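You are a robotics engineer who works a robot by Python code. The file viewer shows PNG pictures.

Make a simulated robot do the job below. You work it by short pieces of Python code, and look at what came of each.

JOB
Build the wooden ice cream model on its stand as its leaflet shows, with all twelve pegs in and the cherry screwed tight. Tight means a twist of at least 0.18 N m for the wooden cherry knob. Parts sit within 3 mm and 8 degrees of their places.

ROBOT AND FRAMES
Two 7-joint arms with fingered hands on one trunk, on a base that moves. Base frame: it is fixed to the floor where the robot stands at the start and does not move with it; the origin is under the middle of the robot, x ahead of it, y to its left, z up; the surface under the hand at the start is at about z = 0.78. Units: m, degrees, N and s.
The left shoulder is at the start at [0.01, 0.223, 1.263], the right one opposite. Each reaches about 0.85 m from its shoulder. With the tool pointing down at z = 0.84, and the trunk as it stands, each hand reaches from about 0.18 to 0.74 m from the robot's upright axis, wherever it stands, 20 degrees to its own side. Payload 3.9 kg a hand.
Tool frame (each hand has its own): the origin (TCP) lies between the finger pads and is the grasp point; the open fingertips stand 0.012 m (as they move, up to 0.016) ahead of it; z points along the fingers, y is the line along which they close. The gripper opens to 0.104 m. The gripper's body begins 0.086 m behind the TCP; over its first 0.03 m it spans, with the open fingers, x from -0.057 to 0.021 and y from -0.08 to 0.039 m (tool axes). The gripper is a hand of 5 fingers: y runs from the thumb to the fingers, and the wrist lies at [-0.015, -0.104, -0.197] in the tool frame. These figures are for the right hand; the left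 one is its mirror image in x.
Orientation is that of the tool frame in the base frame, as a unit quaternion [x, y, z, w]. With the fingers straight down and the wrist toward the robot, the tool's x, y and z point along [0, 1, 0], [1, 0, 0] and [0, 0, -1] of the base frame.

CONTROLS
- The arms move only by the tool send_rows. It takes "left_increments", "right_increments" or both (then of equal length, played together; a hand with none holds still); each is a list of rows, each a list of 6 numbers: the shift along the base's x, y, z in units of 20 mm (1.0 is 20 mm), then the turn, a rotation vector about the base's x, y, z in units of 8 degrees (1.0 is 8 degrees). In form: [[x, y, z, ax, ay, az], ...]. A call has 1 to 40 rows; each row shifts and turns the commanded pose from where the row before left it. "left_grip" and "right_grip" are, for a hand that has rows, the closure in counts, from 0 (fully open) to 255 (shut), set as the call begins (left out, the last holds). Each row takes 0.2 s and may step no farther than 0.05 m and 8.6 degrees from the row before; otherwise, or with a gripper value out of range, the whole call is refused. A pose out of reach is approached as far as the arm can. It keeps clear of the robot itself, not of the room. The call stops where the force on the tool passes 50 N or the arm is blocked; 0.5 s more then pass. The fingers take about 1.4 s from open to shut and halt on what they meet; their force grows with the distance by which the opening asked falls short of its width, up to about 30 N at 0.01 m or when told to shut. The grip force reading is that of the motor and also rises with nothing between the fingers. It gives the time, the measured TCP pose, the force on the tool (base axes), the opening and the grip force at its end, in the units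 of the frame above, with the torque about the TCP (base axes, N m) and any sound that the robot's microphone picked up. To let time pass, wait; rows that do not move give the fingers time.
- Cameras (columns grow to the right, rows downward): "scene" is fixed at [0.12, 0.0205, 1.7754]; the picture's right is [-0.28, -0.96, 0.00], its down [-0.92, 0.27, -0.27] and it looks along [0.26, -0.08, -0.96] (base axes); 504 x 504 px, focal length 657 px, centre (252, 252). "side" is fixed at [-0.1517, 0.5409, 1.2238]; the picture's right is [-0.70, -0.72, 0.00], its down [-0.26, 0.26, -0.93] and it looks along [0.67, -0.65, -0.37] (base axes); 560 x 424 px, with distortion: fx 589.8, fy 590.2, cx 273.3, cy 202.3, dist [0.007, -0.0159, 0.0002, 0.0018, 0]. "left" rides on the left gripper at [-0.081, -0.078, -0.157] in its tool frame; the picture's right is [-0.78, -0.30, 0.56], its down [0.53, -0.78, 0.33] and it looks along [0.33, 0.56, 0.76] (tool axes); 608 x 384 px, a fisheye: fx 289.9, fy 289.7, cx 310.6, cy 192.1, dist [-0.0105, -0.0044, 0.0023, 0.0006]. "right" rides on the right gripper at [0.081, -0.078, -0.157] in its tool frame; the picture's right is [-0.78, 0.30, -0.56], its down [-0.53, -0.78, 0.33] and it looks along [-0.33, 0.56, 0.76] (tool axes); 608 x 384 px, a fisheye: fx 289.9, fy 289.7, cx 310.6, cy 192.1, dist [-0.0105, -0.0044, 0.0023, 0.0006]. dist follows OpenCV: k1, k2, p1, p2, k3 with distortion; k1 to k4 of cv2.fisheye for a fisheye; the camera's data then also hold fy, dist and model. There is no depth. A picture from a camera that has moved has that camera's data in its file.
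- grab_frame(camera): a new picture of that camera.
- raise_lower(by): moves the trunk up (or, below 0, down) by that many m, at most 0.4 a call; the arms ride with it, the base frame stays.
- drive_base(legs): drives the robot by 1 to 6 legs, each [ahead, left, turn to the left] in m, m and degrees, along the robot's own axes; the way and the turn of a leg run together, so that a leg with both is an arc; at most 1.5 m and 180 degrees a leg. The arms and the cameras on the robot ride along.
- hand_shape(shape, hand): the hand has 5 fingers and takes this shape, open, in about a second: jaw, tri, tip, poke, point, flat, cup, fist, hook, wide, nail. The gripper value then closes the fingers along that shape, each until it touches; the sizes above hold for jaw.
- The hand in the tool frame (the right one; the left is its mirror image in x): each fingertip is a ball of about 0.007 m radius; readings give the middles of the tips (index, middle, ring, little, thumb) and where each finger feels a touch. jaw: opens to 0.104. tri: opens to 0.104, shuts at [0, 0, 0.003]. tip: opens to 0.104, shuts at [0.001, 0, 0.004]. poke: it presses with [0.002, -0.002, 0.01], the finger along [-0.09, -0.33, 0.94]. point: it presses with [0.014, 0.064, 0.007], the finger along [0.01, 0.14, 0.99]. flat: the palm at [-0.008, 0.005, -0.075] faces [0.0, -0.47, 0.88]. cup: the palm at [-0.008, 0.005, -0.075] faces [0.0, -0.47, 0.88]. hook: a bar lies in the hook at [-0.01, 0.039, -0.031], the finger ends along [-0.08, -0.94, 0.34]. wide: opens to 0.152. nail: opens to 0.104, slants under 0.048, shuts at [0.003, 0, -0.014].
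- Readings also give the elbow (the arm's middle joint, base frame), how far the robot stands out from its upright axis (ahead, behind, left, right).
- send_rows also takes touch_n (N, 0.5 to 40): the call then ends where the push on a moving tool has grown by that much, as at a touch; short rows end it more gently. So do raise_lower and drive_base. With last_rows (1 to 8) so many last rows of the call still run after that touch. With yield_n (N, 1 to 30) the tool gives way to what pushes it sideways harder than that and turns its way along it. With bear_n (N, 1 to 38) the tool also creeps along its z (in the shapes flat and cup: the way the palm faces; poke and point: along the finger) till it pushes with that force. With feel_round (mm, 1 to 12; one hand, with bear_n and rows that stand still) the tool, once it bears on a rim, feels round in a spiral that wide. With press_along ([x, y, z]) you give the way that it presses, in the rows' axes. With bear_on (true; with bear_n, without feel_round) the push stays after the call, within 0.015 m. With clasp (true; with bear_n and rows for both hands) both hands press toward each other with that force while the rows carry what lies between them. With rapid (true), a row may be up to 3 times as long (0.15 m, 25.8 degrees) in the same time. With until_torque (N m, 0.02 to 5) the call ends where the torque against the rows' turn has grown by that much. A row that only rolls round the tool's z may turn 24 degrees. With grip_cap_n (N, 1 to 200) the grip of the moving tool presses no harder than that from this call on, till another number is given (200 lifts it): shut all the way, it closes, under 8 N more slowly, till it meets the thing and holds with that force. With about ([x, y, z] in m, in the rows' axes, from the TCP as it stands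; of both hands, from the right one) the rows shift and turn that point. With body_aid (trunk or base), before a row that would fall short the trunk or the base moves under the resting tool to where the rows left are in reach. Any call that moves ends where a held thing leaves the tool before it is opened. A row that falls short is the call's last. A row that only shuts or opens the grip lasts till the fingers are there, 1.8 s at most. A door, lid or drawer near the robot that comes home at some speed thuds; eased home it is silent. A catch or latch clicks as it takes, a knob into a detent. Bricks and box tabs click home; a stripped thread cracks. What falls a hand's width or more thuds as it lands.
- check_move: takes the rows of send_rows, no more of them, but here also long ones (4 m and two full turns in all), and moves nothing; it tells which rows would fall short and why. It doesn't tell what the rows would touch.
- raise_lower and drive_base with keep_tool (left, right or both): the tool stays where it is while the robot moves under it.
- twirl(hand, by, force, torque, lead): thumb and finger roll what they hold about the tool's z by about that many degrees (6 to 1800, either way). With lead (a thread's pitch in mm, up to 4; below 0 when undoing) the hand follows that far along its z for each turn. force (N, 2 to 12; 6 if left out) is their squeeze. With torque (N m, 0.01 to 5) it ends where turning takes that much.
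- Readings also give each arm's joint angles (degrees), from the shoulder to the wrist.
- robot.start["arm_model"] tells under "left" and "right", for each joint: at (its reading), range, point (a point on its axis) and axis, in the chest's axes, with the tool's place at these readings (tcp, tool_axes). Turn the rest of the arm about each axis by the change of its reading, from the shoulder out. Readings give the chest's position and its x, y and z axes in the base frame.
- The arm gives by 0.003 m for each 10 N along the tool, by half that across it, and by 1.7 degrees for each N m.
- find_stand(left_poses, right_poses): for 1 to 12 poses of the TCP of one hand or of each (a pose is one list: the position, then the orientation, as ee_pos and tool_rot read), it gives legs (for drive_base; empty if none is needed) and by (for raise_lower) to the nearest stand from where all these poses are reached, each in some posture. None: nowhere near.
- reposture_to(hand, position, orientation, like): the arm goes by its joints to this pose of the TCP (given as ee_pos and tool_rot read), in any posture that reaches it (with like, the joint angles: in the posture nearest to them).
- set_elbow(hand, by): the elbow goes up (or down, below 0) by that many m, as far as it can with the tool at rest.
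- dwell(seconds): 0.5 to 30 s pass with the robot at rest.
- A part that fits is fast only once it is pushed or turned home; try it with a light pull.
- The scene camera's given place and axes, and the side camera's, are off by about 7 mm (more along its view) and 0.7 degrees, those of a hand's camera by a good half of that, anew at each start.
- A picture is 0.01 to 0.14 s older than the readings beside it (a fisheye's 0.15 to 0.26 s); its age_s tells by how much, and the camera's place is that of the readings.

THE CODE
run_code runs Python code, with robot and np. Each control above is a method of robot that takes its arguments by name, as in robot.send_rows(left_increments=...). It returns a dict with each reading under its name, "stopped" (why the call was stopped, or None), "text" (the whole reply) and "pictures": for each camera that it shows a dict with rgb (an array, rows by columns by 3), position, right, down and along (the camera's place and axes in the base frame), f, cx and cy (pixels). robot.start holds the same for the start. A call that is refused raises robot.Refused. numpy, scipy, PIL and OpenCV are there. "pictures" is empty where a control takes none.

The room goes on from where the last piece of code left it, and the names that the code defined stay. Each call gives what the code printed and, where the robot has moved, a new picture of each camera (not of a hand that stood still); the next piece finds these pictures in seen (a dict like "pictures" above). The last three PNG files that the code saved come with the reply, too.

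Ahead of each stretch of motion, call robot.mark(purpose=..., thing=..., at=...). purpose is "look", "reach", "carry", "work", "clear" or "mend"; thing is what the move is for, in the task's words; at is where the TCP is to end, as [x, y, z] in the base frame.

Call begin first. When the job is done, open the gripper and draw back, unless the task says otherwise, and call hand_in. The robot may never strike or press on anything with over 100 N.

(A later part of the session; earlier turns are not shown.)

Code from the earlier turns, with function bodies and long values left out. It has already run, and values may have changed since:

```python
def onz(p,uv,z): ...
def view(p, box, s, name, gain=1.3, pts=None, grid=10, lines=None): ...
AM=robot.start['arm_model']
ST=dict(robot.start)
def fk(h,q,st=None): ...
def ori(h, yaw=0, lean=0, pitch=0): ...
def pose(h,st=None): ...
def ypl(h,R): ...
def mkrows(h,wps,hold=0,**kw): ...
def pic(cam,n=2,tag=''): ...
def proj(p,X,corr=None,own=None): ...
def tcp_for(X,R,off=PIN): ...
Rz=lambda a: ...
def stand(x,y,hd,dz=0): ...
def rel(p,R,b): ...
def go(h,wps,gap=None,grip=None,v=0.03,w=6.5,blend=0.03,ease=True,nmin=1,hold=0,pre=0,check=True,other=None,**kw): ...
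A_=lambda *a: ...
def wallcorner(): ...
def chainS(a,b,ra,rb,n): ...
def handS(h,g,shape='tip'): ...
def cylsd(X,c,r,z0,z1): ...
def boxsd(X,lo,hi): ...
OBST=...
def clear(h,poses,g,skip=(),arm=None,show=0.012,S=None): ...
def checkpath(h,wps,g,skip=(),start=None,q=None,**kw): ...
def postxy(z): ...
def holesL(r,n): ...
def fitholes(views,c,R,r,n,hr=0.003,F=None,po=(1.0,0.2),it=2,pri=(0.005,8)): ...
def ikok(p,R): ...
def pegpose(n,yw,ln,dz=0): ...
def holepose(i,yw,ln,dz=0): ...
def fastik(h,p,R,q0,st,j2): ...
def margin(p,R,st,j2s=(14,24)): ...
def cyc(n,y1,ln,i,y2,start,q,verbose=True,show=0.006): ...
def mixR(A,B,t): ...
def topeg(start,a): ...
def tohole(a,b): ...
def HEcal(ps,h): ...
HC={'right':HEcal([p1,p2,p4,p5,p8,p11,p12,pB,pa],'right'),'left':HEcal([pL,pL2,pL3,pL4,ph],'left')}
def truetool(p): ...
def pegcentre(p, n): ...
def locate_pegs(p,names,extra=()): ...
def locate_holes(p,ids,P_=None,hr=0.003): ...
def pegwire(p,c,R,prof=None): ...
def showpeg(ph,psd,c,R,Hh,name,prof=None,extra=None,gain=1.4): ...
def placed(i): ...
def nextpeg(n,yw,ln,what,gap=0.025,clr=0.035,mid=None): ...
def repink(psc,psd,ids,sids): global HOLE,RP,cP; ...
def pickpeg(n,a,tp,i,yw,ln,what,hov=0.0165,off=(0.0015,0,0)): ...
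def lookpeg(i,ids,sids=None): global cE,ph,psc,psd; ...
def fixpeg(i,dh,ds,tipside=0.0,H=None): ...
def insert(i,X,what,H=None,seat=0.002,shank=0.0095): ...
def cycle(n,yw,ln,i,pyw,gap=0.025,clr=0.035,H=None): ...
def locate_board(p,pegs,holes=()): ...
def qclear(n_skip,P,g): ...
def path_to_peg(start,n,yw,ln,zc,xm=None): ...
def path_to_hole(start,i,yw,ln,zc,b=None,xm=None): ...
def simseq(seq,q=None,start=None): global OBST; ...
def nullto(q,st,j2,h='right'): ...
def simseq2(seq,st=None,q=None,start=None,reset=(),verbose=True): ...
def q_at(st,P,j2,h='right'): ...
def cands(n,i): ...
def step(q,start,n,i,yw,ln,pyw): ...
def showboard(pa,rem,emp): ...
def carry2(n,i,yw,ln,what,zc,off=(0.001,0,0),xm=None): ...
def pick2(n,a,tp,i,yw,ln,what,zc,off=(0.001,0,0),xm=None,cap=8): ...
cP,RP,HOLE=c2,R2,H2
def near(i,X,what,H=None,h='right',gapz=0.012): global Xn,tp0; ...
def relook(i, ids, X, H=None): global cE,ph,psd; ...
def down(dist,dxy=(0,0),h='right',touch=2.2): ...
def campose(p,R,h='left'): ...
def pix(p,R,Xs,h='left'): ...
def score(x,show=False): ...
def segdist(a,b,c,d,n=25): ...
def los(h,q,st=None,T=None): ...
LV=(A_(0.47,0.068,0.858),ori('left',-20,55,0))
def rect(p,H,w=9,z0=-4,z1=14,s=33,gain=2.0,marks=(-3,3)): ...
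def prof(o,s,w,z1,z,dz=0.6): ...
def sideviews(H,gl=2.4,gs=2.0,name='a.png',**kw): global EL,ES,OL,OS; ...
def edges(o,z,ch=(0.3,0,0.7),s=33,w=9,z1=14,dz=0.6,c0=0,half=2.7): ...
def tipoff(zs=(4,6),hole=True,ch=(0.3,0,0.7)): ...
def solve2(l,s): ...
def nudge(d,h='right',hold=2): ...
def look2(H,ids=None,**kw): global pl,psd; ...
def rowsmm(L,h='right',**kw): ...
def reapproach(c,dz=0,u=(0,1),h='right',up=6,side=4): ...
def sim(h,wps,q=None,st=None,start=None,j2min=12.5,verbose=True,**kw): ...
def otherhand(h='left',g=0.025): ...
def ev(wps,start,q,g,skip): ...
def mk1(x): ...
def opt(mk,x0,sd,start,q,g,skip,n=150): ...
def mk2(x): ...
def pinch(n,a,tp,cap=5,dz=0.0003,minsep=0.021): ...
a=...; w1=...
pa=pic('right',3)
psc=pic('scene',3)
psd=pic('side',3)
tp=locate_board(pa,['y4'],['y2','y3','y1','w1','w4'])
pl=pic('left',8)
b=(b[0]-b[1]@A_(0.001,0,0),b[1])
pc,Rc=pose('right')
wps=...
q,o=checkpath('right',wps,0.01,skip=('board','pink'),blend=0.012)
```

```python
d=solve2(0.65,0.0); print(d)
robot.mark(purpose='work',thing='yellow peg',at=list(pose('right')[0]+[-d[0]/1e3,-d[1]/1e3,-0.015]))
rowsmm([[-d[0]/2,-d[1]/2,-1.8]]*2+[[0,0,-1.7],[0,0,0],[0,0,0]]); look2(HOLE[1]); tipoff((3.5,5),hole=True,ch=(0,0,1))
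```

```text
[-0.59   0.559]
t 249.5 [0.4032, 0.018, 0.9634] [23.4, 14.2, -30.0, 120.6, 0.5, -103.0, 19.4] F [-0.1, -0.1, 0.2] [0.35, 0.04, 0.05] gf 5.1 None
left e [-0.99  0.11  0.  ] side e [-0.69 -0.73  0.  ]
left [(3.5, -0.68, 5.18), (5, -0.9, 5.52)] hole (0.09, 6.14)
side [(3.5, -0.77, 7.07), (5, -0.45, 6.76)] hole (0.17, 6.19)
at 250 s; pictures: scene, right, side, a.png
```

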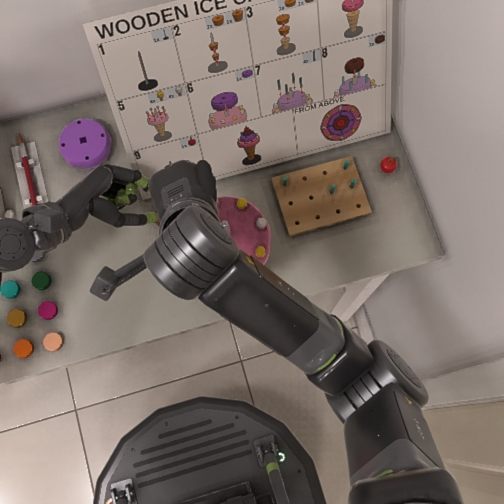

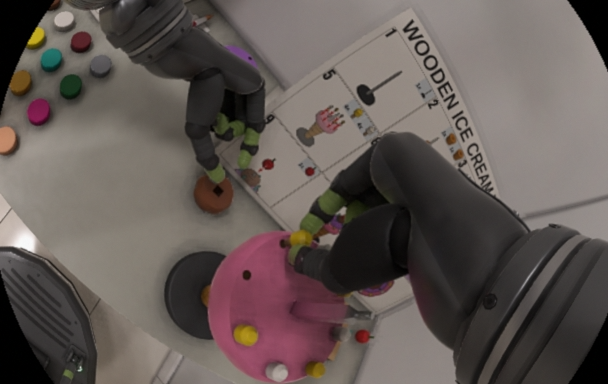

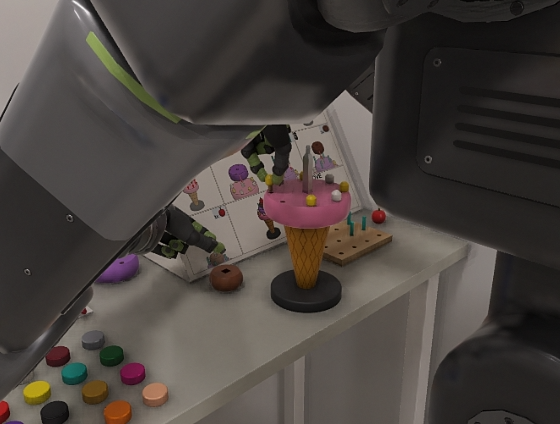

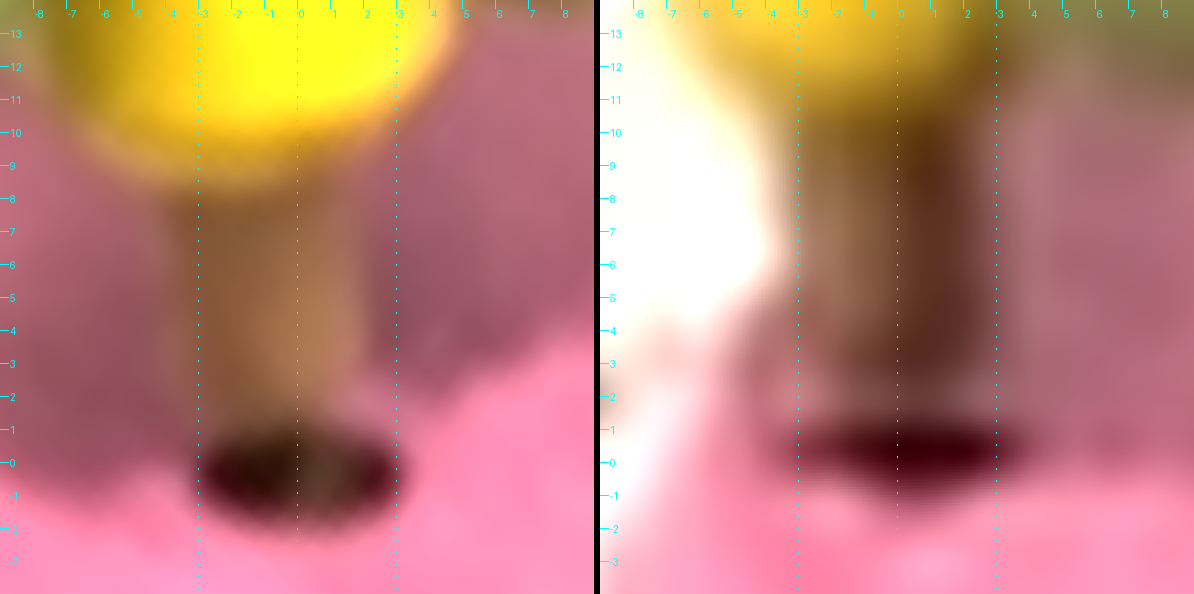

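```python
d=solve2(-0.7,-0.15)*0.75; print(d)
r=rowsmm([[-d[0]/2,-d[1]/2,-0.7]]*2+[[0,0,-0.45]]*8+[[0,0,-0.75]]*7,touch_n=1.4); look2(HOLE[1],z1=18)
```

```text
[ 0.4925 -0.3117]
t 253.2 [0.4037, 0.0181, 0.9523] [22.3, 14.5, -30.4, 119.8, 0.0, -101.2, 19.7] F [-0.1, -0.5, 0.1] None gf 5.0 None
left e [-0.99  0.12  0.  ] side e [-0.69 -0.73  0.  ]
at 253 s; pictures: scene, right, side, a.png
```

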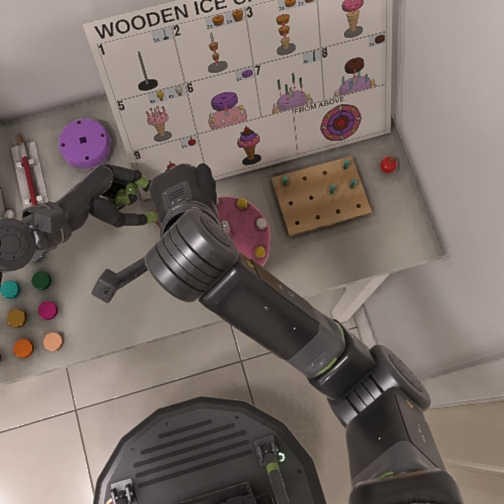

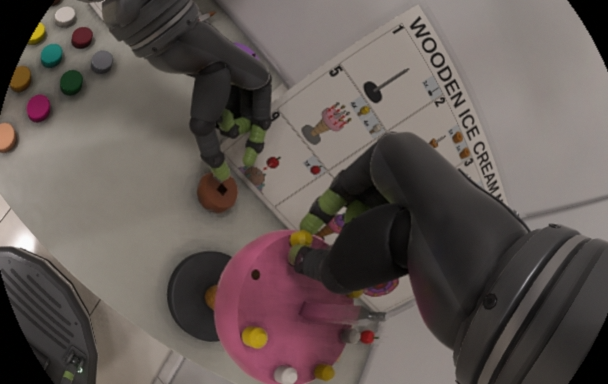

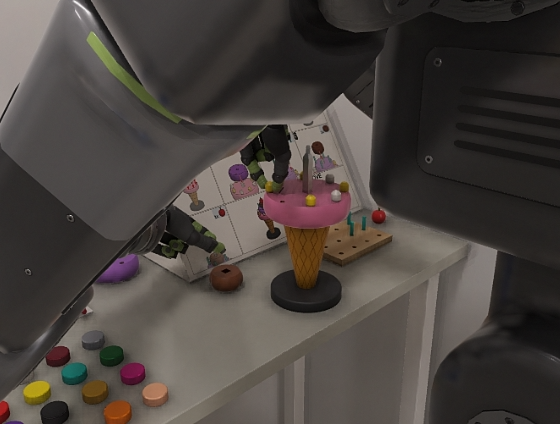

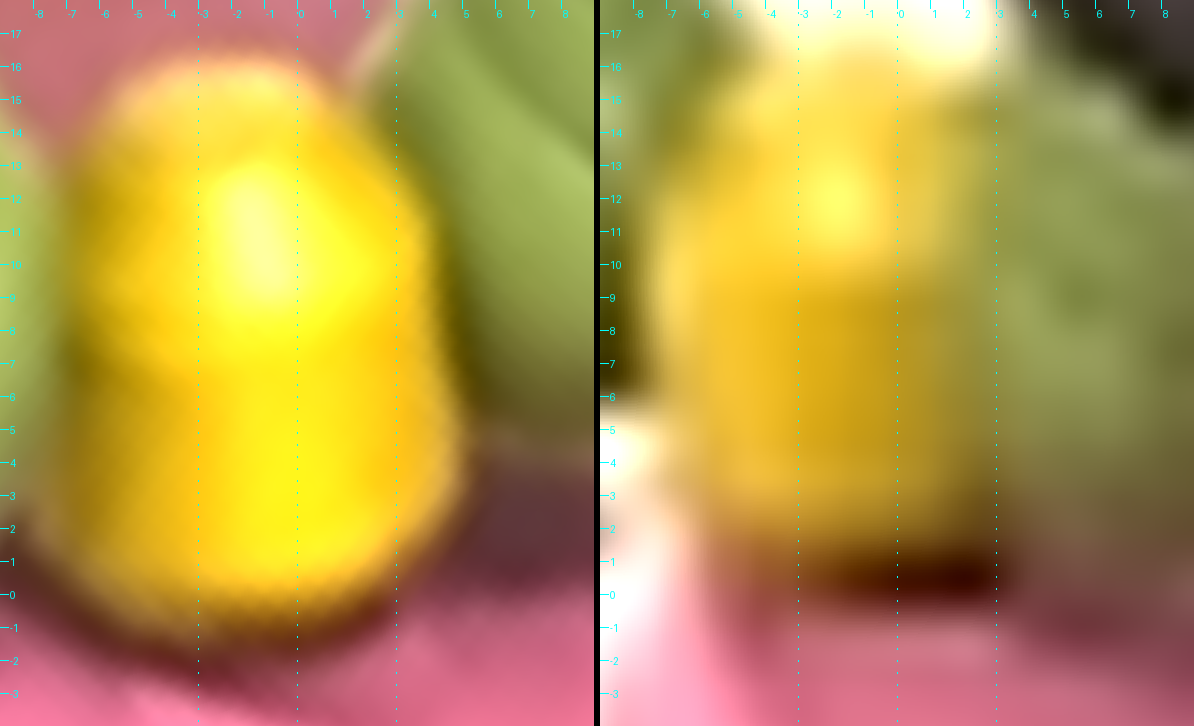

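```python
placed(1)
for nm,uv,z in (('board corner',(9.3,236),0.781),('plate edge a',(0.5,191),0.781),('plate edge b',(4.5,210),0.781),('board side',(0,219),0.80),('rest corner',(25,213),0.781),('rest corner2',(48,205),0.781),('grey',(34.5,252),0.79),('head',(9,214),0.785),('tip',(5,221.3),0.785)):
    print(nm,np.round(onz(psc,uv,z)[0],4))
pts=fk('left',ST['left_joint angles'],ST)[2]; print(np.linalg.norm(pts[3]-pts[1]),np.linalg.norm(pts[5]-pts[3]))
# brush: red handle end and tip
for nm,u1,u2 in (('handle end',(34,205),(84,311)),):
    pass
view(pic('scene',4),(0,110,130,260),7,'a.png',1.3,grid=10)
```

```text
board corner [0.5111 0.3021 0.781 ]
plate edge a [0.5896 0.3013 0.781 ]
plate edge b [0.556  0.3012 0.781 ]
board side [0.5351 0.3054 0.8   ]
rest corner [0.5418 0.2708 0.781 ]
rest corner2 [0.5448 0.2327 0.781 ]
grey [0.4709 0.2668 0.79  ]
head [0.5456 0.2945 0.785 ]
tip [0.5354 0.3029 0.785 ]
0.32828649475988053 0.3030451534293
at 253 s; pictures: a.png
```

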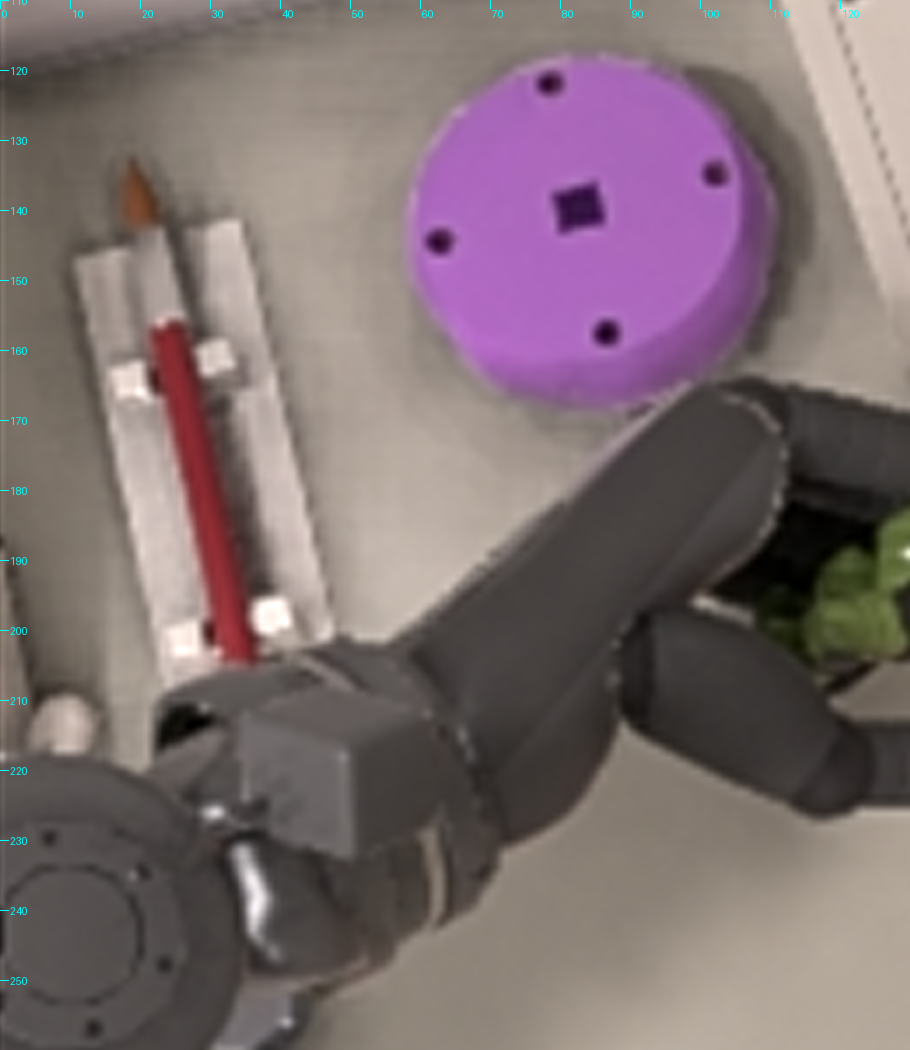

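```python
def thinleaf(X,y0,y1,x0,t=0.007):
    u=np.array([0.150,0,0.266]); L=np.linalg.norm(u); u=u/L; n=np.array([-u[2],0,u[0]]); Y=X-[x0,0,0.7786]
    return boxsd(np.stack([Y@u,Y[:,1],Y@n],1),(0,y0,-t),(L,y1,0))
OBST['leaflet2']=lambda X:thinleaf(X,0.302,0.75,0.51)
OBST['plate2']=lambda X:boxsd(X,(0.511,0.3012,0.77),(0.70,0.75,0.7816))
OBST['pen']=lambda X:np.minimum.reduce([boxsd(X,(0.542,0.232,0.77),(0.657,0.271,0.782)),boxsd(X,(0.548,0.237,0.77),(0.562,0.265,0.802)),boxsd(X,(0.615,0.237,0.77),(0.63,0.265,0.802)),boxsd(X,(0.53,0.245,0.79),(0.68,0.257,0.804))])
OBST.pop('hand',None)
DP=A_(0.5456,0.2945,0.7851)
def droppose(yw,ln,pt,z=0.7895): R=ori('left',yw,ln,pt); return tcp_for(A_(DP[0],DP[1],z),R),R
for yw in (25,40,50,60):
  for ln in (-25,-35,-45,-55):
    for pt in (0,-10):
        print(yw,ln,pt,end=' '); clear('left',[droppose(yw,ln,pt)],0.02,skip=('table','plate2'),show=0.014)
```

```text
25 -25 0    clear: [('leaflet2', -14.5, 'curled', 0), ('pen', 6.9, 'thumb', 0)]
25 -25 -10    clear: [('leaflet2', -11.3, 'curled', 0), ('pen', 3.6, 'thumb', 0)]
25 -35 0    clear: [('leaflet2', -9.8, 'curled', 0), ('pen', 1.9, 'thumb', 0), ('leaflet', 7.1, 'cam', 0)]
25 -35 -10    clear: [('leaflet2', -12.4, 'curled', 0), ('pen', -2.1, 'thumb', 0), ('leaflet', 6.9, 'cam', 0)]
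25 -45 0    clear: [('leaflet', -15.8, 'cam', 0), ('leaflet2', -6.3, 'curled', 0), ('pen', -3.4, 'thumb', 0)]
25 -45 -10    clear: [('leaflet', -19.1, 'cam', 0), ('pen', -7.8, 'thumb', 0), ('leaflet2', -5.8, 'curled', 0)]
25 -55 0    clear: [('leaflet', -24.5, 'cam', 0), ('pen', -8.6, 'thumb', 0), ('leaflet2', 4.3, 'curled', 0)]
25 -55 -10    clear: [('leaflet', -26.3, 'cam', 0), ('pen', -10.9, 'thumb', 0), ('leaflet2', 6.6, 'curled', 0)]
40 -25 0    clear: [('leaflet2', -12.6, 'curled', 0), ('pen', 3.1, 'thumb', 0)]
40 -25 -10    clear: [('leaflet2', -12.6, 'curled', 0), ('pen', -1.2, 'thumb', 0), ('leaflet', 4.5, 'cam', 0)]
40 -35 0    clear: [('leaflet2', -12.4, 'curled', 0), ('pen', 0.3, 'thumb', 0), ('leaflet', 0.5, 'cam', 0)]
40 -35 -10    clear: [('leaflet2', -9.5, 'curled', 0), ('leaflet', -9.3, 'cam', 0), ('pen', -5.2, 'thumb', 0)]
40 -45 0    clear: [('leaflet', -10.2, 'cam', 0), ('leaflet2', -9.6, 'curled', 0), ('pen', -3.9, 'thumb', 0)]
40 -45 -10    clear: [('leaflet', -16.5, 'cam', 0), ('leaflet2', -9.5, 'curled', 0), ('pen', -9.2, 'thumb', 0)]
40 -55 0    clear: [('leaflet', -27.7, 'wrist', 0), ('pen', -8.6, 'thumb', 0), ('leaflet2', -0.2, 'curled', 0), ('pu', 0.9, 'cam', 0)]
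40 -55 -10    clear: [('leaflet', -32.9, 'wrist', 0), ('pen', -13.8, 'thumb', 0), ('leaflet2', 0.9, 'curled', 0), ('pu', 1.5, 'cam', 0)]
50 -25 0    clear: [('leaflet2', -16.3, 'curled', 0), ('pen', 1.1, 'thumb', 0)]
50 -25 -10    clear: [('leaflet2', -12.2, 'curled', 0), ('pen', -1.8, 'thumb', 0), ('leaflet', 7.6, 'cam', 0)]
50 -35 0    clear: [('leaflet2', -14.4, 'curled', 0), ('pen', -2.5, 'thumb', 0), ('leaflet', 10.6, 'cam', 0)]
50 -35 -10    clear: [('leaflet2', -6.6, 'curled', 0), ('pen', -5.2, 'thumb', 0), ('leaflet', -1.0, 'cam', 0)]
50 -45 0    clear: [('leaflet2', -10.8, 'curled', 0), ('leaflet', -8.0, 'wrist', 0), ('pen', -5.6, 'thumb', 0)]
50 -45 -10    clear: [('leaflet', -22.4, 'wrist', 0), ('leaflet2', -11.3, 'curled', 0), ('pen', -9.2, 'thumb', 0), ('pu', 5.0, 'cam', 0)]
50 -55 0    clear: [('leaflet', -27.3, 'wrist', 0), ('pu', -11.2, 'cam', 0), ('pen', -8.6, 'thumb', 0), ('leaflet2', -3.2, 'curled', 0)]
50 -55 -10    clear: [('leaflet', -43.1, 'wrist', 0), ('pu', -16.3, 'cam', 0), ('pen', -13.8, 'thumb', 0), ('leaflet2', -1.8, 'curled', 0)]
60 -25 0    clear: [('leaflet2', -15.5, 'palm', 0), ('pen', -2.4, 'thumb', 0)]
60 -25 -10    clear: [('leaflet2', -11.9, 'curled', 0), ('pen', -4.2, 'thumb', 0)]
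60 -35 0    clear: [('leaflet2', -17.0, 'palm', 0), ('pen', -6.0, 'thumb', 0)]
60 -35 -10    clear: [('leaflet2', -9.1, 'curled', 0), ('pen', -7.4, 'thumb', 0), ('leaflet', -5.5, 'wrist', 0)]
60 -45 0    clear: [('leaflet2', -10.7, 'curled', 0), ('pen', -9.6, 'thumb', 0), ('leaflet', -3.2, 'wrist', 0)]
60 -45 -10    clear: [('leaflet', -24.8, 'wrist', 0), ('leaflet2', -12.3, 'curled', 0), ('pen', -9.9, 'thumb', 0), ('pu', 4.3, 'cam', 0)]
60 -55 0    clear: [('leaflet', -15.5, 'wrist', 0), ('pen', -12.0, 'thumb', 0), ('pu', -9.5, 'cam', 0), ('leaflet2', -6.1, 'curled', 0)]
60 -55 -10    clear: [('leaflet', -33.3, 'wrist', 0), ('pu', -15.4, 'cam', 0), ('pen', -13.8, 'thumb', 0), ('leaflet2', -4.9, 'curled', 0)]
at 253 s; pictures: none, as the robot has not moved
```

```python
SL,NL=handS('left',0.02)
def clr(P,S=SL,N=NL,skip=('table','plate2')):
    X=S[:,:3]@P[1].T+P[0]; best=(9,'','')
    for n,f_ in OBST.items():
        if n in skip: continue
        d=f_(X)-S[:,3]; j=d.argmin()
        if d[j]<best[0]: best=(round(float(d[j])*1e3,1),n,str(N[j])) if False else (d[j],n,str(N[j]))
    return best
for yw in list(range(-40,131,10)):
    L=[(clr(droppose(yw,ln,pt)),ln,pt) for ln in range(-60,41,5) for pt in (-20,-10,0,10,20)]
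    b_=max(L,key=lambda k:k[0][0]); b0=max((k for k in L if k[2]==0),key=lambda k:k[0][0])
    print(yw,round(b_[0][0]*1e3,1),b_[0][1:],b_[1:],'| pitch 0:',round(b0[0][0]*1e3,1),b0[0][1:],b0[1])
```

```text
-40 -3.8 ('leaflet2', 'thumb') (-50, -10) | pitch 0: -3.9 ('leaflet2', 'thumb') -35
-30 -1.3 ('pen', 'index') (-45, -10) | pitch 0: -2.8 ('leaflet2', 'ttip') -25
-20 -0.8 ('pots', 'thumb') (-40, -20) | pitch 0: -3.5 ('pen', 'index') -40
-10 0.4 ('pots', 'thumb') (-40, -20) | pitch 0: -1.9 ('leaflet2', 'ttip') -45
0 2.2 ('pots', 'thumb') (-45, -20) | pitch 0: -0.3 ('leaflet2', 'curled') -45
10 3.1 ('leaflet2', 'curled') (-45, -20) | pitch 0: -0.3 ('pen', 'thumb') -50
20 -1.8 ('leaflet2', 'curled') (-40, 10) | pitch 0: -5.2 ('leaflet2', 'curled') -45
30 -2.7 ('leaflet', 'cam') (-45, 20) | pitch 0: -10.4 ('leaflet2', 'curled') -35
40 -1.2 ('pen', 'thumb') (-50, 20) | pitch 0: -9.0 ('leaflet2', 'curled') -40
50 -2.6 ('pen', 'thumb') (-50, 20) | pitch 0: -10.8 ('leaflet2', 'curled') -45
60 -2.3 ('pen', 'thumb') (-50, 20) | pitch 0: -10.7 ('leaflet2', 'curled') -45
70 -7.2 ('pen', 'thumb') (-20, -20) | pitch 0: -8.6 ('leaflet2', 'curled') 25
80 -8.2 ('leaflet2', 'index') (35, 0) | pitch 0: -8.2 ('leaflet2', 'index') 35
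90 -7.4 ('leaflet2', 'index') (40, -20) | pitch 0: -9.4 ('leaflet2', 'index') 25
100 -7.1 ('leaflet2', 'index') (35, -10) | pitch 0: -7.3 ('leaflet2', 'index') 40
110 -7.2 ('leaflet2', 'index') (35, 10) | pitch 0: -7.9 ('leaflet2', 'index') 25
120 -7.3 ('leaflet2', 'index') (25, 20) | pitch 0: -8.4 ('leaflet2', 'index') 15
130 -8.1 ('leaflet2', 'index') (10, 20) | pitch 0: -9.4 ('leaflet2', 'index') 0
at 253 s; pictures: none, as the robot has not moved
```

```python
psc=pic('scene',6); psd0=None
pots=[onz(psc,uv,0.79)[0] for uv in ((34.5,252),(41,280.5),(47.5,310),(53,341),(4,262),(10,289),(16,318),(23,348))]; print(np.round(pots,3)[:,:2].tolist())
OBST['pots']=lambda X:np.minimum.reduce([cylsd(X,c,0.0145,0.77,0.7905) for c in pots]+[boxsd(X,(0.33,0.33,0.77),(0.5,0.62,0.7905))])
def capsd(X,a,b,r):
    a=np.array(a);b=np.array(b); t=np.clip((X-a)@(b-a)/((b-a)@(b-a)),0,1); return np.linalg.norm(X-a-t[:,None]*(b-a),axis=1)-r
print([np.round(onz(psc,uv,z)[0],4).tolist() for uv,z in (((26,201),0.80),((39,198),0.80),((18.5,164.5),0.80),((30.5,161),0.80),((24,156),0.797),((19,133),0.797))])
print(np.round(onz(psd,(84.5,310.5),0.797)[0],4),np.round(onz(psd,(66.5,306),0.80)[0],4),np.round(onz(psd,(81,301),0.80)[0],4),np.round(onz(psd,(38,274),0.797)[0],4))
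for z in (0.79,0.795,0.80,0.805): print(z,np.round(onz(psc,(26,201),z)[0],4),np.round(onz(psd,(66.5,306),z)[0],4))
```

```text
[[0.471, 0.267], [0.423, 0.266], [0.375, 0.266], [0.327, 0.268], [0.468, 0.315], [0.424, 0.315], [0.377, 0.314], [0.329, 0.313]]
[[0.553, 0.2606, 0.8], [0.5521, 0.2399, 0.8], [0.6171, 0.2599, 0.8], [0.6177, 0.2403, 0.8], [0.6306, 0.2493, 0.797], [0.6726, 0.2492, 0.797]]
[0.5252 0.2492 0.797 ] [0.5484 0.2633 0.8   ] [0.5467 0.2429 0.8   ] [0.6714 0.25   0.797 ]
0.79 [0.5574 0.263  0.79  ] [0.565  0.2567 0.79  ]
0.795 [0.5552 0.2618 0.795 ] [0.5567 0.26   0.795 ]
0.8 [0.553  0.2606 0.8   ] [0.5484 0.2633 0.8   ]
0.805 [0.5508 0.2593 0.805 ] [0.5401 0.2666 0.805 ]
at 253 s; pictures: none, as the robot has not moved
```

```python
OBST['pen']=lambda X:np.minimum.reduce([boxsd(X,(0.542,0.232,0.77),(0.657,0.271,0.782)),boxsd(X,(0.551,0.237,0.77),(0.558,0.265,0.798)),boxsd(X,(0.615,0.237,0.77),(0.623,0.265,0.798)),capsd(X,(0.53,0.2495,0.7965),(0.672,0.2495,0.7965),0.0045)])
for yw in (0,10,20):
  for ln in (-40,-50,-55,-60):
        print(yw,ln,end=' '); clear('left',[droppose(yw,ln,0)],0.02,skip=('table','plate2'),show=0.012)
def itip_pose(X,yw,ln,pt,g): R=ori('left',yw,ln,pt); return np.array(X)-R@A_(0,g/2+0.0073,0.0035),R
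PATH=[A_(0.5565,0.309,0.7905),A_(0.546,0.298,0.7895),A_(0.519,0.273,0.7875),A_(0.503,0.24,0.7875)]
dense=np.vstack([np.linspace(PATH[i],PATH[i+1],5) for i in range(3)])
res=[]
for g in (0.05,0.07,0.09):
  S,N=handS('left',g)
  for yw in (0,15,30,45):
    for ln in (0,-10,-20,-30,-40):
      for pt in (3,10,18):
        c=min(clr(itip_pose(X,yw,ln,pt,g),S,N) for X in dense); res.append((round(c[0]*1e3,1),c[1:],g,yw,ln,pt))
res.sort(reverse=True)
for r_ in res[:25]: print(r_)
```

```text
0 -40    clear: [('leaflet2', -6.1, 'curled', 0), ('pen', 9.4, 'index', 0)]
0 -50    clear: [('leaflet2', 0.7, 'ttip', 0), ('pen', 2.6, 'index', 0)]
0 -55    clear: [('pen', -0.7, 'index', 0), ('leaflet2', 0.8, 'ttip', 0), ('br', 11.2, 'cam', 0)]
0 -60    clear: [('pen', -3.8, 'index', 0), ('leaflet2', 0.8, 'ttip', 0), ('br', 5.0, 'cam', 0)]
10 -40    clear: [('leaflet2', -8.4, 'curled', 0), ('pen', 9.8, 'thumb', 0)]
10 -50    clear: [('leaflet2', 2.9, 'curled', 0), ('pen', 4.2, 'thumb', 0)]
10 -55    clear: [('pen', 1.4, 'index', 0), ('leaflet2', 3.7, 'ttip', 0), ('br', 7.2, 'cam', 0), ('leaflet', 8.0, 'cam', 0)]
10 -60    clear: [('pen', -3.1, 'index', 0), ('leaflet', -0.7, 'cam', 0), ('br', 0.9, 'cam', 0), ('leaflet2', 3.7, 'ttip', 0)]
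20 -40    clear: [('leaflet2', -10.6, 'curled', 0), ('pen', 6.1, 'thumb', 0), ('leaflet', 7.7, 'cam', 0)]
20 -50    clear: [('leaflet', -13.9, 'cam', 0), ('leaflet2', 0.3, 'curled', 0), ('pen', 0.3, 'thumb', 0)]
20 -55    clear: [('leaflet', -23.5, 'cam', 0), ('pen', -2.6, 'thumb', 0), ('leaflet2', 5.8, 'curled', 0)]
20 -60    clear: [('leaflet', -25.9, 'cam', 0), ('pen', -5.4, 'thumb', 0), ('leaflet2', 6.7, 'ttip', 0)]
(np.float64(-3.7), ('leaflet2', 'curled'), 0.09, 30, -20, 3)
(np.float64(-3.8), ('leaflet2', 'curled'), 0.09, 45, -20, 3)
(np.float64(-4.6), ('leaflet2', 'curled'), 0.09, 15, -40, 3)
(np.float64(-5.6), ('pen', 'index'), 0.09, 30, -40, 10)
(np.float64(-6.0), ('leaflet2', 'curled'), 0.09, 0, -30, 3)
(np.float64(-6.0), ('leaflet2', 'curled'), 0.09, 0, -40, 3)
(np.float64(-6.3), ('pink', 'wrist'), 0.09, 30, -40, 3)
(np.float64(-6.3), ('leaflet2', 'curled'), 0.09, 15, -30, 3)
(np.float64(-6.4), ('leaflet2', 'curled'), 0.09, 15, -20, 3)
(np.float64(-6.4), ('leaflet2', 'curled'), 0.09, 15, -40, 10)
(np.float64(-7.0), ('leaflet2', 'curled'), 0.09, 45, -10, 3)
(np.float64(-7.0), ('leaflet2', 'curled'), 0.07, 30, -40, 3)
(np.float64(-7.2), ('leaflet2', 'curled'), 0.07, 15, -40, 3)
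(np.float64(-7.3), ('leaflet2', 'curled'), 0.09, 45, -20, 10)
(np.float64(-7.3), ('leaflet2', 'curled'), 0.09, 30, -30, 3)
(np.float64(-7.9), ('leaflet2', 'curled'), 0.09, 0, -40, 10)
(np.float64(-7.9), ('leaflet2', 'curled'), 0.07, 0, -40, 3)
(np.float64(-8.0), ('leaflet2', 'curled'), 0.09, 30, -20, 10)
(np.float64(-9.3), ('leaflet2', 'curled'), 0.09, 30, 0, 3)
(np.float64(-9.5), ('leaflet2', 'curled'), 0.09, 45, -10, 10)
(np.float64(-9.5), ('leaflet2', 'curled'), 0.09, 15, -20, 10)
(np.float64(-9.7), ('leaflet2', 'curled'), 0.09, 15, 0, 3)
(np.float64(-9.8), ('leaflet2', 'curled'), 0.09, 45, 0, 3)
(np.float64(-9.8), ('leaflet2', 'curled'), 0.09, 0, -20, 3)
(np.float64(-10.0), ('leaflet2', 'curled'), 0.09, 30, -10, 3)
at 253 s; pictures: none, as the robot has not moved
```

```python
def pointS(h='left'):
    S,N=handS('right',0.02); keep=~np.isin(N,['itip','index','ttip','thumb']); S=list(S[keep]); N=list(N[keep])
    def ad(nm,L): S.extend(L); N.extend([nm]*len(L))
    ad('itip',[[0.014,0.063,0.0,0.0075]]); ad('index',chainS((0.014,0.061,-0.014),(0.013,0.055,-0.042),0.0085,0.0095,3)+chainS((0.013,0.055,-0.042),(0.011,0.03,-0.08),0.0095,0.013,4))
    ad('thumb',chainS((0.004,-0.01,-0.025),(0.004,-0.035,-0.055),0.011,0.013,4)+chainS((0.004,-0.035,-0.055),(0.004,-0.03,-0.1),0.014,0.019,4))
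    S=np.array(S); S[:,0]*=-1; return S,np.array(N)
SP,NP=pointS(); ITIP=A_(-0.014,0.063,0)
def ppose(X,yw,ln,pt): R=ori('left',yw,ln,pt); return np.array(X)-R@ITIP,R
res=[]
for yw in (0,15,30,45,60,75):
    for ln in (0,-10,-20,-30,-40):
      for pt in (-20,-12,-4,4):
        c=min(clr(ppose(X,yw,ln,pt),SP,NP,skip=('plate2','table')) for X in dense[:11]); 
        P_=ppose(dense[10],yw,ln,pt); X=SP[1:,:3]@P_[1].T+P_[0]; zt=min((X[:,2]-SP[1:,3])[~np.isin(NP[1:],['itip','index'])])-0.7786
        res.append((round(c[0]*1e3,1),c[1:],yw,ln,pt,round(zt*1e3)))
res.sort(reverse=True)
for r_ in res[:25]: print(r_)
```

```text
(np.float64(6.4), ('leaflet2', 'index'), 45, -20, -12, 9)
(np.float64(2.9), ('leaflet2', 'curled'), 45, -20, -4, 20)
(np.float64(2.7), ('leaflet2', 'curled'), 15, -40, -4, 18)
(np.float64(2.6), ('leaflet2', 'curled'), 0, -30, -4, 19)
(np.float64(2.4), ('pen', 'thumb'), 60, -10, -12, 9)
(np.float64(2.2), ('leaflet2', 'curled'), 30, -30, -4, 19)
(np.float64(2.2), ('leaflet2', 'curled'), 0, -40, -4, 18)
(np.float64(2.1), ('leaflet2', 'curled'), 30, -20, -4, 20)
(np.float64(2.0), ('pen', 'index'), 30, -40, 4, 29)
(np.float64(2.0), ('pen', 'index'), 30, -40, -4, 18)
(np.float64(1.7), ('leaflet2', 'curled'), 15, -30, -4, 19)
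(np.float64(1.0), ('leaflet2', 'curled'), 60, -20, 4, 30)
(np.float64(0.7), ('leaflet2', 'curled'), 45, -30, 4, 30)
(np.float64(0.0), ('pots', 'thumb'), 45, -10, -20, -2)
(np.float64(-0.1), ('leaflet2', 'index'), 60, -10, -4, 19)
(np.float64(-0.1), ('leaflet2', 'index'), 45, -10, -12, 9)
(np.float64(-0.2), ('leaflet2', 'curled'), 15, -20, 4, 30)
(np.float64(-0.4), ('leaflet2', 'index'), 15, -20, -4, 20)
(np.float64(-0.7), ('leaflet2', 'curled'), 30, -20, 4, 30)
(np.float64(-0.7), ('leaflet2', 'curled'), 15, -40, 4, 29)
(np.float64(-0.9), ('leaflet2', 'curled'), 0, -30, 4, 30)
(np.float64(-1.2), ('pots', 'thumb'), 30, -30, -12, 9)
(np.float64(-1.2), ('leaflet2', 'curled'), 0, -40, 4, 29)
(np.float64(-1.3), ('leaflet2', 'curled'), 45, -20, 4, 30)
(np.float64(-1.4), ('pots', 'thumb'), 30, -20, -12, 9)
at 253 s; pictures: none, as the robot has not moved
```

```python
def lpose(X,yw,ln,pt=0): R=ori('left',yw,ln,pt); return tcp_for(A_(*X),R),R
Pd=ppose(PATH[0],45,-20,-10); Pd2=ppose(PATH[-1],45,-20,-10); Pp=lpose((0.492,0.232,0.787),45,-12); Ph=lpose(HOLE[2]+[0,0,0.012],0,78); Ppu=lpose((0.6257,0.1509,0.802),0,18); Ppo=lpose((0.3678,-0.019,1.035),5,27)
lo,hi=np.array(AM['left']['range']).T
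for b in [(0.06,0.16,0),(0.06,0.12,0),(0.09,0.14,0),(0.06,0.12,10),(0.04,0.1,10),(0.09,0.1,0)]:
    st=stand(*b,dz=0.002); print(b)
    q=q_at(st,(LV[0]+[0.02,0.12,0.08],ori('left',0,18)),None,'left'); cur=(LV[0]+[0.02,0.12,0.08],ori('left',0,18))
    for nm,P_ in (('drag',Pd),('end',Pd2),('pinch',Pp),('hole2',Ph),('purple',Ppu),('post',Ppo)):
        q,o=sim('left',[P_],q=q,st=st,start=cur,verbose=False); cur=P_; e=np.linalg.norm(fk('left',q,st)[0]-P_[0])
        print('   ',nm,np.round(q).astype(int),'margin',round(np.minimum(q-lo,hi-q).min()),'elbow',np.round(o[-1][1][3],2),round(e*1e3,1))
```

```text
(0.06, 0.16, 0)
    drag [  41    4  -74   67   -1 -109   96] margin 6 elbow [0.28 0.39 1.02] 0.0
    end [  37   -4  -76   66   -3 -116  101] margin -1 elbow [0.27 0.34 1.01] 0.0
    pinch [ 59   7 -99  75  36 -99 118] margin 16 elbow [0.34 0.41 1.1 ] 0.0
    hole2 [ 33  30 -88 113 -45 -33 166] margin 6 elbow [0.22 0.53 1.02] 0.0
    purple [  81    5 -136   64   37  -23  122] margin 11 elbow [0.39 0.4  1.2 ] 0.0
    post [ 101   -7 -108  117   46  -78  150] margin 16 elbow [0.38 0.33 1.32] 0.0
(0.06, 0.12, 0)
    drag [  41   11  -75   73    2 -109   96] margin 6 elbow [0.28 0.39 1.02] 0.0
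    end [  38    3  -78   74   -1 -116  101] margin -1 elbow [0.27 0.34 1.01] 0.0
    pinch [  39   12  -69   80    7 -106   97] margin 9 elbow [0.28 0.39 1.02] 0.0
    hole2 [  7  30 -58 117 -13 -16 118] margin 27 elbow [0.11 0.49 0.98] 0.0
    purple [ 63  20 -97  67  35 -35  84] margin 43 elbow [0.34 0.44 1.12] 0.0
    post [  67    4  -86  124   27 -100  121] margin 15 elbow [0.37 0.35 1.14] 0.0
(0.09, 0.14, 0)
    drag [  37   10  -73   77   -3 -113   96] margin 2 elbow [0.3  0.4  1.01] 0.0
    end [  33    1  -76   76   -6 -120  101] margin -5 elbow [0.28 0.35 0.99] 0.0
    pinch [  42   12  -78   84   13 -109  106] margin 6 elbow [0.31 0.41 1.03] 0.0
    hole2 [ 10  31 -68 119 -34 -22 138] margin 25 elbow [0.15 0.51 0.98] 0.0
    purple [  66   19 -106   74   29  -38   98] margin 41 elbow [0.38 0.45 1.13] 0.0
    post [  76   -2  -93  124   32 -100  133] margin 15 elbow [0.41 0.33 1.18] 0.0
(0.06, 0.12, 10)
    drag [  46    1  -83   63    5 -103   95] margin 12 elbow [0.26 0.37 1.04] 0.0
    end [  42   -5  -85   65    3 -111  100] margin 4 elbow [0.25 0.33 1.02] 0.0
    pinch [  45    3  -77   71   10 -101   95] margin 14 elbow [0.26 0.38 1.04] 0.0
    hole2 [ 17  27 -67 112   0 -14 109] margin 32 elbow [0.1  0.49 0.98] 0.0
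    purple [  68    5 -109   54   49  -27   77] margin 28 elbow [0.32 0.4  1.14] 0.0
    post [ 76  -2 -92 119  32 -90 123] margin 21 elbow [0.34 0.37 1.18] 0.0
(0.04, 0.1, 10)
    drag [ 50   2 -86  59  10 -99  95] margin 16 elbow [0.26 0.35 1.06] 0.0
    end [  46   -4  -88   64    8 -108  101] margin 7 elbow [0.24 0.32 1.04] 0.0
    pinch [ 49   4 -80  68  15 -97  96] margin 18 elbow [0.25 0.37 1.05] 0.0
    hole2 [ 20  29 -67 110   4 -12 109] margin 34 elbow [0.09 0.48 0.99] 0.0
    purple [  73    1 -123   48   65  -18   74] margin 24 elbow [0.31 0.37 1.16] 0.0
    post [ 87   2 -99 119  38 -80 129] margin 25 elbow [0.33 0.37 1.24] 0.0
(0.09, 0.1, 0)
    drag [  37   16  -74   82   -1 -112   97] margin 3 elbow [0.29 0.4  1.01] 0.0
    end [  34    8  -77   83   -3 -120  102] margin -5 elbow [0.28 0.35 1.  ] 0.0
    pinch [  35   17  -68   89    5 -109   98] margin 6 elbow [0.28 0.4  1.01] 0.0
    hole2 [  1  34 -56 121 -19 -15 121] margin 23 elbow [0.11 0.49 0.98] 0.0
    purple [ 60  26 -95  77  29 -38  87] margin 49 elbow [0.36 0.45 1.11] 0.0
    post [  76    5  -94  131   31 -100  133] margin 13 elbow [0.41 0.33 1.18] 0.2
at 253 s; pictures: none, as the robot has not moved
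```

```python
B2=(0.04,0.115,8); st2=stand(*B2,dz=0.002)
SR,NR=handS('right',0.022); lo,hi=np.array(AM['right']['range']).T
def rview(az,el,d,yw,ln,pt,T=None):
    T=HOLE[2] if T is None else T
    c=T+d*A_(np.cos(np.radians(az))*np.cos(np.radians(el)),np.sin(np.radians(az))*np.cos(np.radians(el)),np.sin(np.radians(el))); R=ori('right',yw,ln,pt); return c-R@HC['right'][1],R
out=[]
for az in (240,250):
  for d in (0.22,0.25):
    for yw in (-40,-25,-10,5):
      for ln in (40,50,60):
        for pt in (-10,0,10):
          P_=rview(az,21,d,yw,ln,pt); U=pix(*P_,[HOLE[2],HOLE[2]+[0,0,0.03],A_(0.368,-0.019,1.05)],'right'); rr=np.hypot(U[:,0]-310,U[:,1]-192)
          if rr.max()>312 or U[:,0].min()<8 or U[:,1].min()<8 or U[:,1].max()>376 or U[0,0]>250: continue
          c=clr(P_,SR,NR,skip=())
          if c[0]<0.02: continue
          q,o=sim('right',[P_],q=q_at(st2,(A_(0.45,-0.12,0.95),ori('right',0,20)),14),st=st2,start=(A_(0.45,-0.12,0.95),ori('right',0,20)),verbose=False,v=0.03)
          out.append((round(np.minimum(q-lo,hi-q).min()),round(o[-1][2],3),(az,d,yw,ln,pt),np.round(P_[0],3).tolist(),round(c[0]*1e3),c[1],np.round(q).astype(int).tolist(),np.round(U).astype(int).tolist()))
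out.sort(key=lambda k:-min(k[0],20)-min(k[1]+0.27,0)*300)
for r_ in out[:14]: print(r_)
```

```text
(32, np.float64(-0.272), (250, 0.25, -10, 60, -10), [0.406, -0.11, 0.898], 21, 'pink', [-26, 13, 26, 112, 88, -50, -9], [[115, 249], [91, 222], [51, 109]])
(31, np.float64(-0.273), (250, 0.25, 5, 60, 10), [0.331, -0.086, 0.87], 22, 'cone', [-26, 13, 28, 113, 80, -74, 3], [[162, 145], [136, 123], [80, 26]])
(30, np.float64(-0.274), (250, 0.25, -10, 60, 0), [0.382, -0.106, 0.882], 24, 'pink', [-29, 13, 26, 114, 81, -54, 2], [[120, 229], [93, 206], [38, 101]])
(28, np.float64(-0.275), (250, 0.25, -10, 60, 10), [0.356, -0.101, 0.87], 32, 'pink', [-31, 13, 26, 116, 77, -59, 12], [[122, 208], [93, 189], [24, 96]])
(25, np.float64(-0.278), (240, 0.25, -25, 60, -10), [0.385, -0.127, 0.898], 31, 'pink', [-39, 13, 22, 119, 84, -28, -3], [[99, 268], [74, 241], [39, 120]])
(25, np.float64(-0.279), (240, 0.25, -10, 50, -10), [0.367, -0.12, 0.884], 37, 'pink', [-35, 13, 26, 119, 80, -45, -8], [[110, 186], [91, 155], [82, 33]])
(23, np.float64(-0.28), (240, 0.25, -25, 60, 0), [0.363, -0.116, 0.882], 30, 'pink', [-41, 13, 21, 121, 75, -32, 12], [[107, 249], [78, 227], [28, 114]])
(23, np.float64(-0.28), (240, 0.25, -10, 50, 0), [0.341, -0.115, 0.867], 42, 'wall', [-37, 13, 26, 121, 74, -51, 2], [[112, 159], [90, 132], [67, 13]])
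(23, np.float64(-0.28), (240, 0.25, -10, 60, 10), [0.319, -0.084, 0.87], 28, 'cone', [-39, 13, 24, 121, 78, -53, 11], [[147, 165], [120, 144], [69, 39]])
(21, np.float64(-0.281), (240, 0.25, -25, 60, 10), [0.339, -0.105, 0.87], 35, 'pink', [-43, 13, 21, 123, 69, -37, 25], [[112, 230], [81, 213], [16, 110]])
at 253 s; pictures: none, as the robot has not moved
```

```python
RV=rview(250,21,0.255,-10,55,0); RV=(RV[0]+[0,-0.008,0],RV[1]); print(RV[0],clr(RV,SR,NR,skip=()))
LH=ppose(A_(0.495,0.245,0.865),40,-12,-8)
RV0=rel(*RV,B2); LH0=rel(*LH,B2); print(RV0[0],ypl('right',RV0[1]),LH0[0],ypl('left',LH0[1]))
pc,Rc=pose('right'); pL,RL=pose('left')
wr=[(pc+[0.003,0.003,0.05],Rc),(A_(0.42,-0.02,1.02),ori('right',5,0,-5)),(A_(0.39,-0.11,0.995),ori('right',-5,22,-5)),(A_(0.33,-0.14,0.93),ori('right',-14,45,0)),RV0]
q,o=checkpath('right',wr,0.022,skip=('pink',),blend=0.015)
wl=[(A_(0.46,0.12,0.895),ori('left',-10,45)),(A_(0.44,0.18,0.9),ori('left',15,15,-4)),LH0]
q,o=checkpath('left',wl,0.022,blend=0.02)
x0,y0,h0=ST['robot x, y, heading']
def ride(P,f):
    b=np.array([x0,y0,h0])+f*(np.array(B2)-[x0,y0,h0]); Q=Rz(b[2]-h0); return Q@(P[0]-[x0,y0,0])+[b[0],b[1],0],Q@P[1]
clear('right',[ride(RV0,f) for f in np.linspace(0,1.1,12)],0.022,show=0.03); clear('left',[ride(LH0,f) for f in np.linspace(0,1.1,12)],0.022,show=0.03,S=(SP,NP))
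print(robot.check_move(right_increments=mkrows('right',wr,blend=0.015))['text']); print(robot.check_move(left_increments=mkrows('left',wl))['text'])
```

```text
[ 0.3784 -0.131   0.8758] (np.float64(0.016693049959641264), 'wall', 'wrist')
[ 0.2668 -0.1314  0.8758] [-18.  55.   0.] [0.3741 0.203  0.8591] [ 32. -12.  -8.]
sim end q [-30.  13.  30. 115.  79. -57.   1.] elbow [-0.165 -0.145  0.979] | min elbow edge y -0.272 at x 0.04 min wrist y -0.261 limit margin [ 36  36 115  17  85   7 149]
   clear: [('peg1', 1.2, 'ttip', 0)]
sim end q [  41.    7.  -76.   93.   -2. -117.   92.] elbow [0.196 0.403 1.02 ] | min elbow edge y 0.341 at x 0.20 min wrist y 0.111 limit margin [106  30  71  39  69  -2  80]
   clear: ('peg3', 27)
   clear: [('wall', 15.2, 'wrist', 11)]
   clear: [('peg1', 25.6, 'cam', 6), ('peg3', 26.7, 'cam', 0)]
every row is in reach
right fingertips at the last pose, as now bent (base frame): [[0.277, -0.132, 0.875], [0.248, -0.179, 0.902], [0.239, -0.194, 0.892], [0.236, -0.204, 0.886], [0.255, -0.126, 0.875]]
every row is in reach
left fingertips at the last pose, as now bent (base frame): [[0.391, 0.213, 0.857], [0.367, 0.196, 0.905], [0.356, 0.205, 0.916], [0.348, 0.213, 0.924], [0.36, 0.193, 0.853]]
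at 253 s; pictures: scene, side
```

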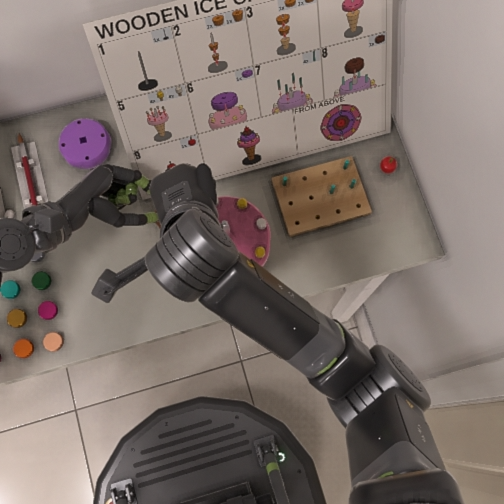

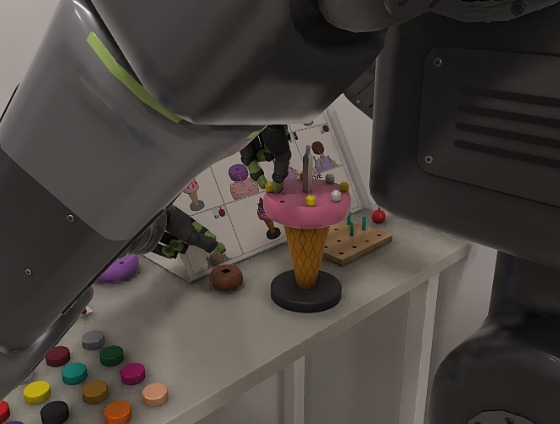

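```python
out=[]; lo,hi=np.array(AM['right']['range']).T
qs=q_at(st2,(A_(0.45,-0.12,0.95),ori('right',0,20)),14)
for az in (232,242,250):
  for d,el in ((0.21,23),(0.235,23),(0.22,29)):
    for yw in (-40,-30,-20,-10):
      for ln in (35,45,55):
        for pt in (-15,-5,5):
          P_=rview(az,el,d,yw,ln,pt); U=pix(*P_,[HOLE[2],HOLE[2]+[0,0,0.03],A_(0.368,-0.019,1.03)],'right'); rr=np.hypot(U[:,0]-310,U[:,1]-192)
          if rr.max()>312 or U[:,0].min()<8 or U[:,1].min()<8 or U[:,1].max()>376 or U[0,0]>250: continue
          c=clr(P_,SR,NR,skip=()); wy=(P_[0]+P_[1]@A_(-0.015,-0.104,-0.197))[1]
          if c[0]<0.028 or wy<-0.25: continue
          q,o=sim('right',[P_],q=qs,st=st2,start=(A_(0.45,-0.12,0.95),ori('right',0,20)),verbose=False,v=0.03)
          out.append((round(np.minimum(q-lo,hi-q).min()),round(float(o[-1][2]),3),round(float(wy),3),(az,el,d,yw,ln,pt),np.round(P_[0],3).tolist(),round(c[0]*1e3),c[1],np.round(q).astype(int).tolist(),np.round(U).astype(int).tolist()))
out.sort(key=lambda k:-k[0])
for r_ in out[:12]: print(r_)
```

```text
(30, -0.269, -0.228, (250, 23, 0.21, -20, 55, -15), [0.439, -0.111, 0.893], 33, 'pink', [-27, 13, 20, 114, 74, -32, -2], [[63, 287], [34, 252], [10, 135]])
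(29, -0.269, -0.24, (250, 23, 0.21, -10, 45, -15), [0.429, -0.116, 0.881], 39, 'pink', [-25, 13, 23, 115, 69, -44, -6], [[54, 220], [31, 182], [27, 63]])
(29, -0.272, -0.249, (250, 23, 0.235, -20, 55, -15), [0.432, -0.133, 0.902], 48, 'wall', [-28, 13, 24, 115, 78, -36, -4], [[63, 287], [37, 256], [15, 158]])
(27, -0.273, -0.246, (250, 23, 0.235, -20, 55, -5), [0.409, -0.125, 0.884], 39, 'pink', [-30, 13, 24, 117, 70, -41, 9], [[76, 270], [46, 245], [11, 152]])
(25, -0.269, -0.227, (250, 29, 0.22, -20, 55, -15), [0.44, -0.11, 0.917], 31, 'pink', [-27, 13, 21, 119, 69, -35, 5], [[87, 311], [59, 281], [35, 183]])
(25, -0.269, -0.239, (250, 29, 0.22, -10, 45, -15), [0.429, -0.115, 0.905], 33, 'pink', [-25, 13, 24, 119, 66, -47, -1], [[73, 248], [50, 214], [44, 113]])
(24, -0.277, -0.209, (242, 23, 0.21, -30, 55, -15), [0.419, -0.125, 0.893], 35, 'pink', [-35, 13, 16, 120, 58, -19, 15], [[57, 294], [27, 260], [11, 135]])
(24, -0.273, -0.228, (242, 23, 0.21, -10, 45, -5), [0.378, -0.1, 0.862], 32, 'pink', [-32, 13, 21, 120, 63, -47, 5], [[91, 171], [68, 136], [69, 17]])
(24, -0.276, -0.249, (242, 23, 0.235, -10, 45, -15), [0.393, -0.125, 0.89], 38, 'pink', [-32, 13, 26, 120, 73, -43, -8], [[85, 197], [67, 163], [77, 62]])
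(23, -0.274, -0.223, (242, 23, 0.21, -20, 45, -15), [0.408, -0.128, 0.881], 41, 'pink', [-34, 13, 20, 121, 58, -31, 7], [[47, 226], [23, 188], [28, 63]])
(23, -0.281, -0.229, (242, 23, 0.235, -30, 55, -15), [0.409, -0.145, 0.902], 51, 'pink', [-37, 13, 20, 121, 67, -21, 9], [[57, 294], [30, 264], [14, 158]])
(23, -0.277, -0.248, (242, 23, 0.235, -10, 45, -5), [0.367, -0.12, 0.871], 45, 'pink', [-34, 13, 26, 121, 67, -50, 2], [[91, 171], [70, 140], [70, 39]])
at 253 s; pictures: none, as the robot has not moved
```

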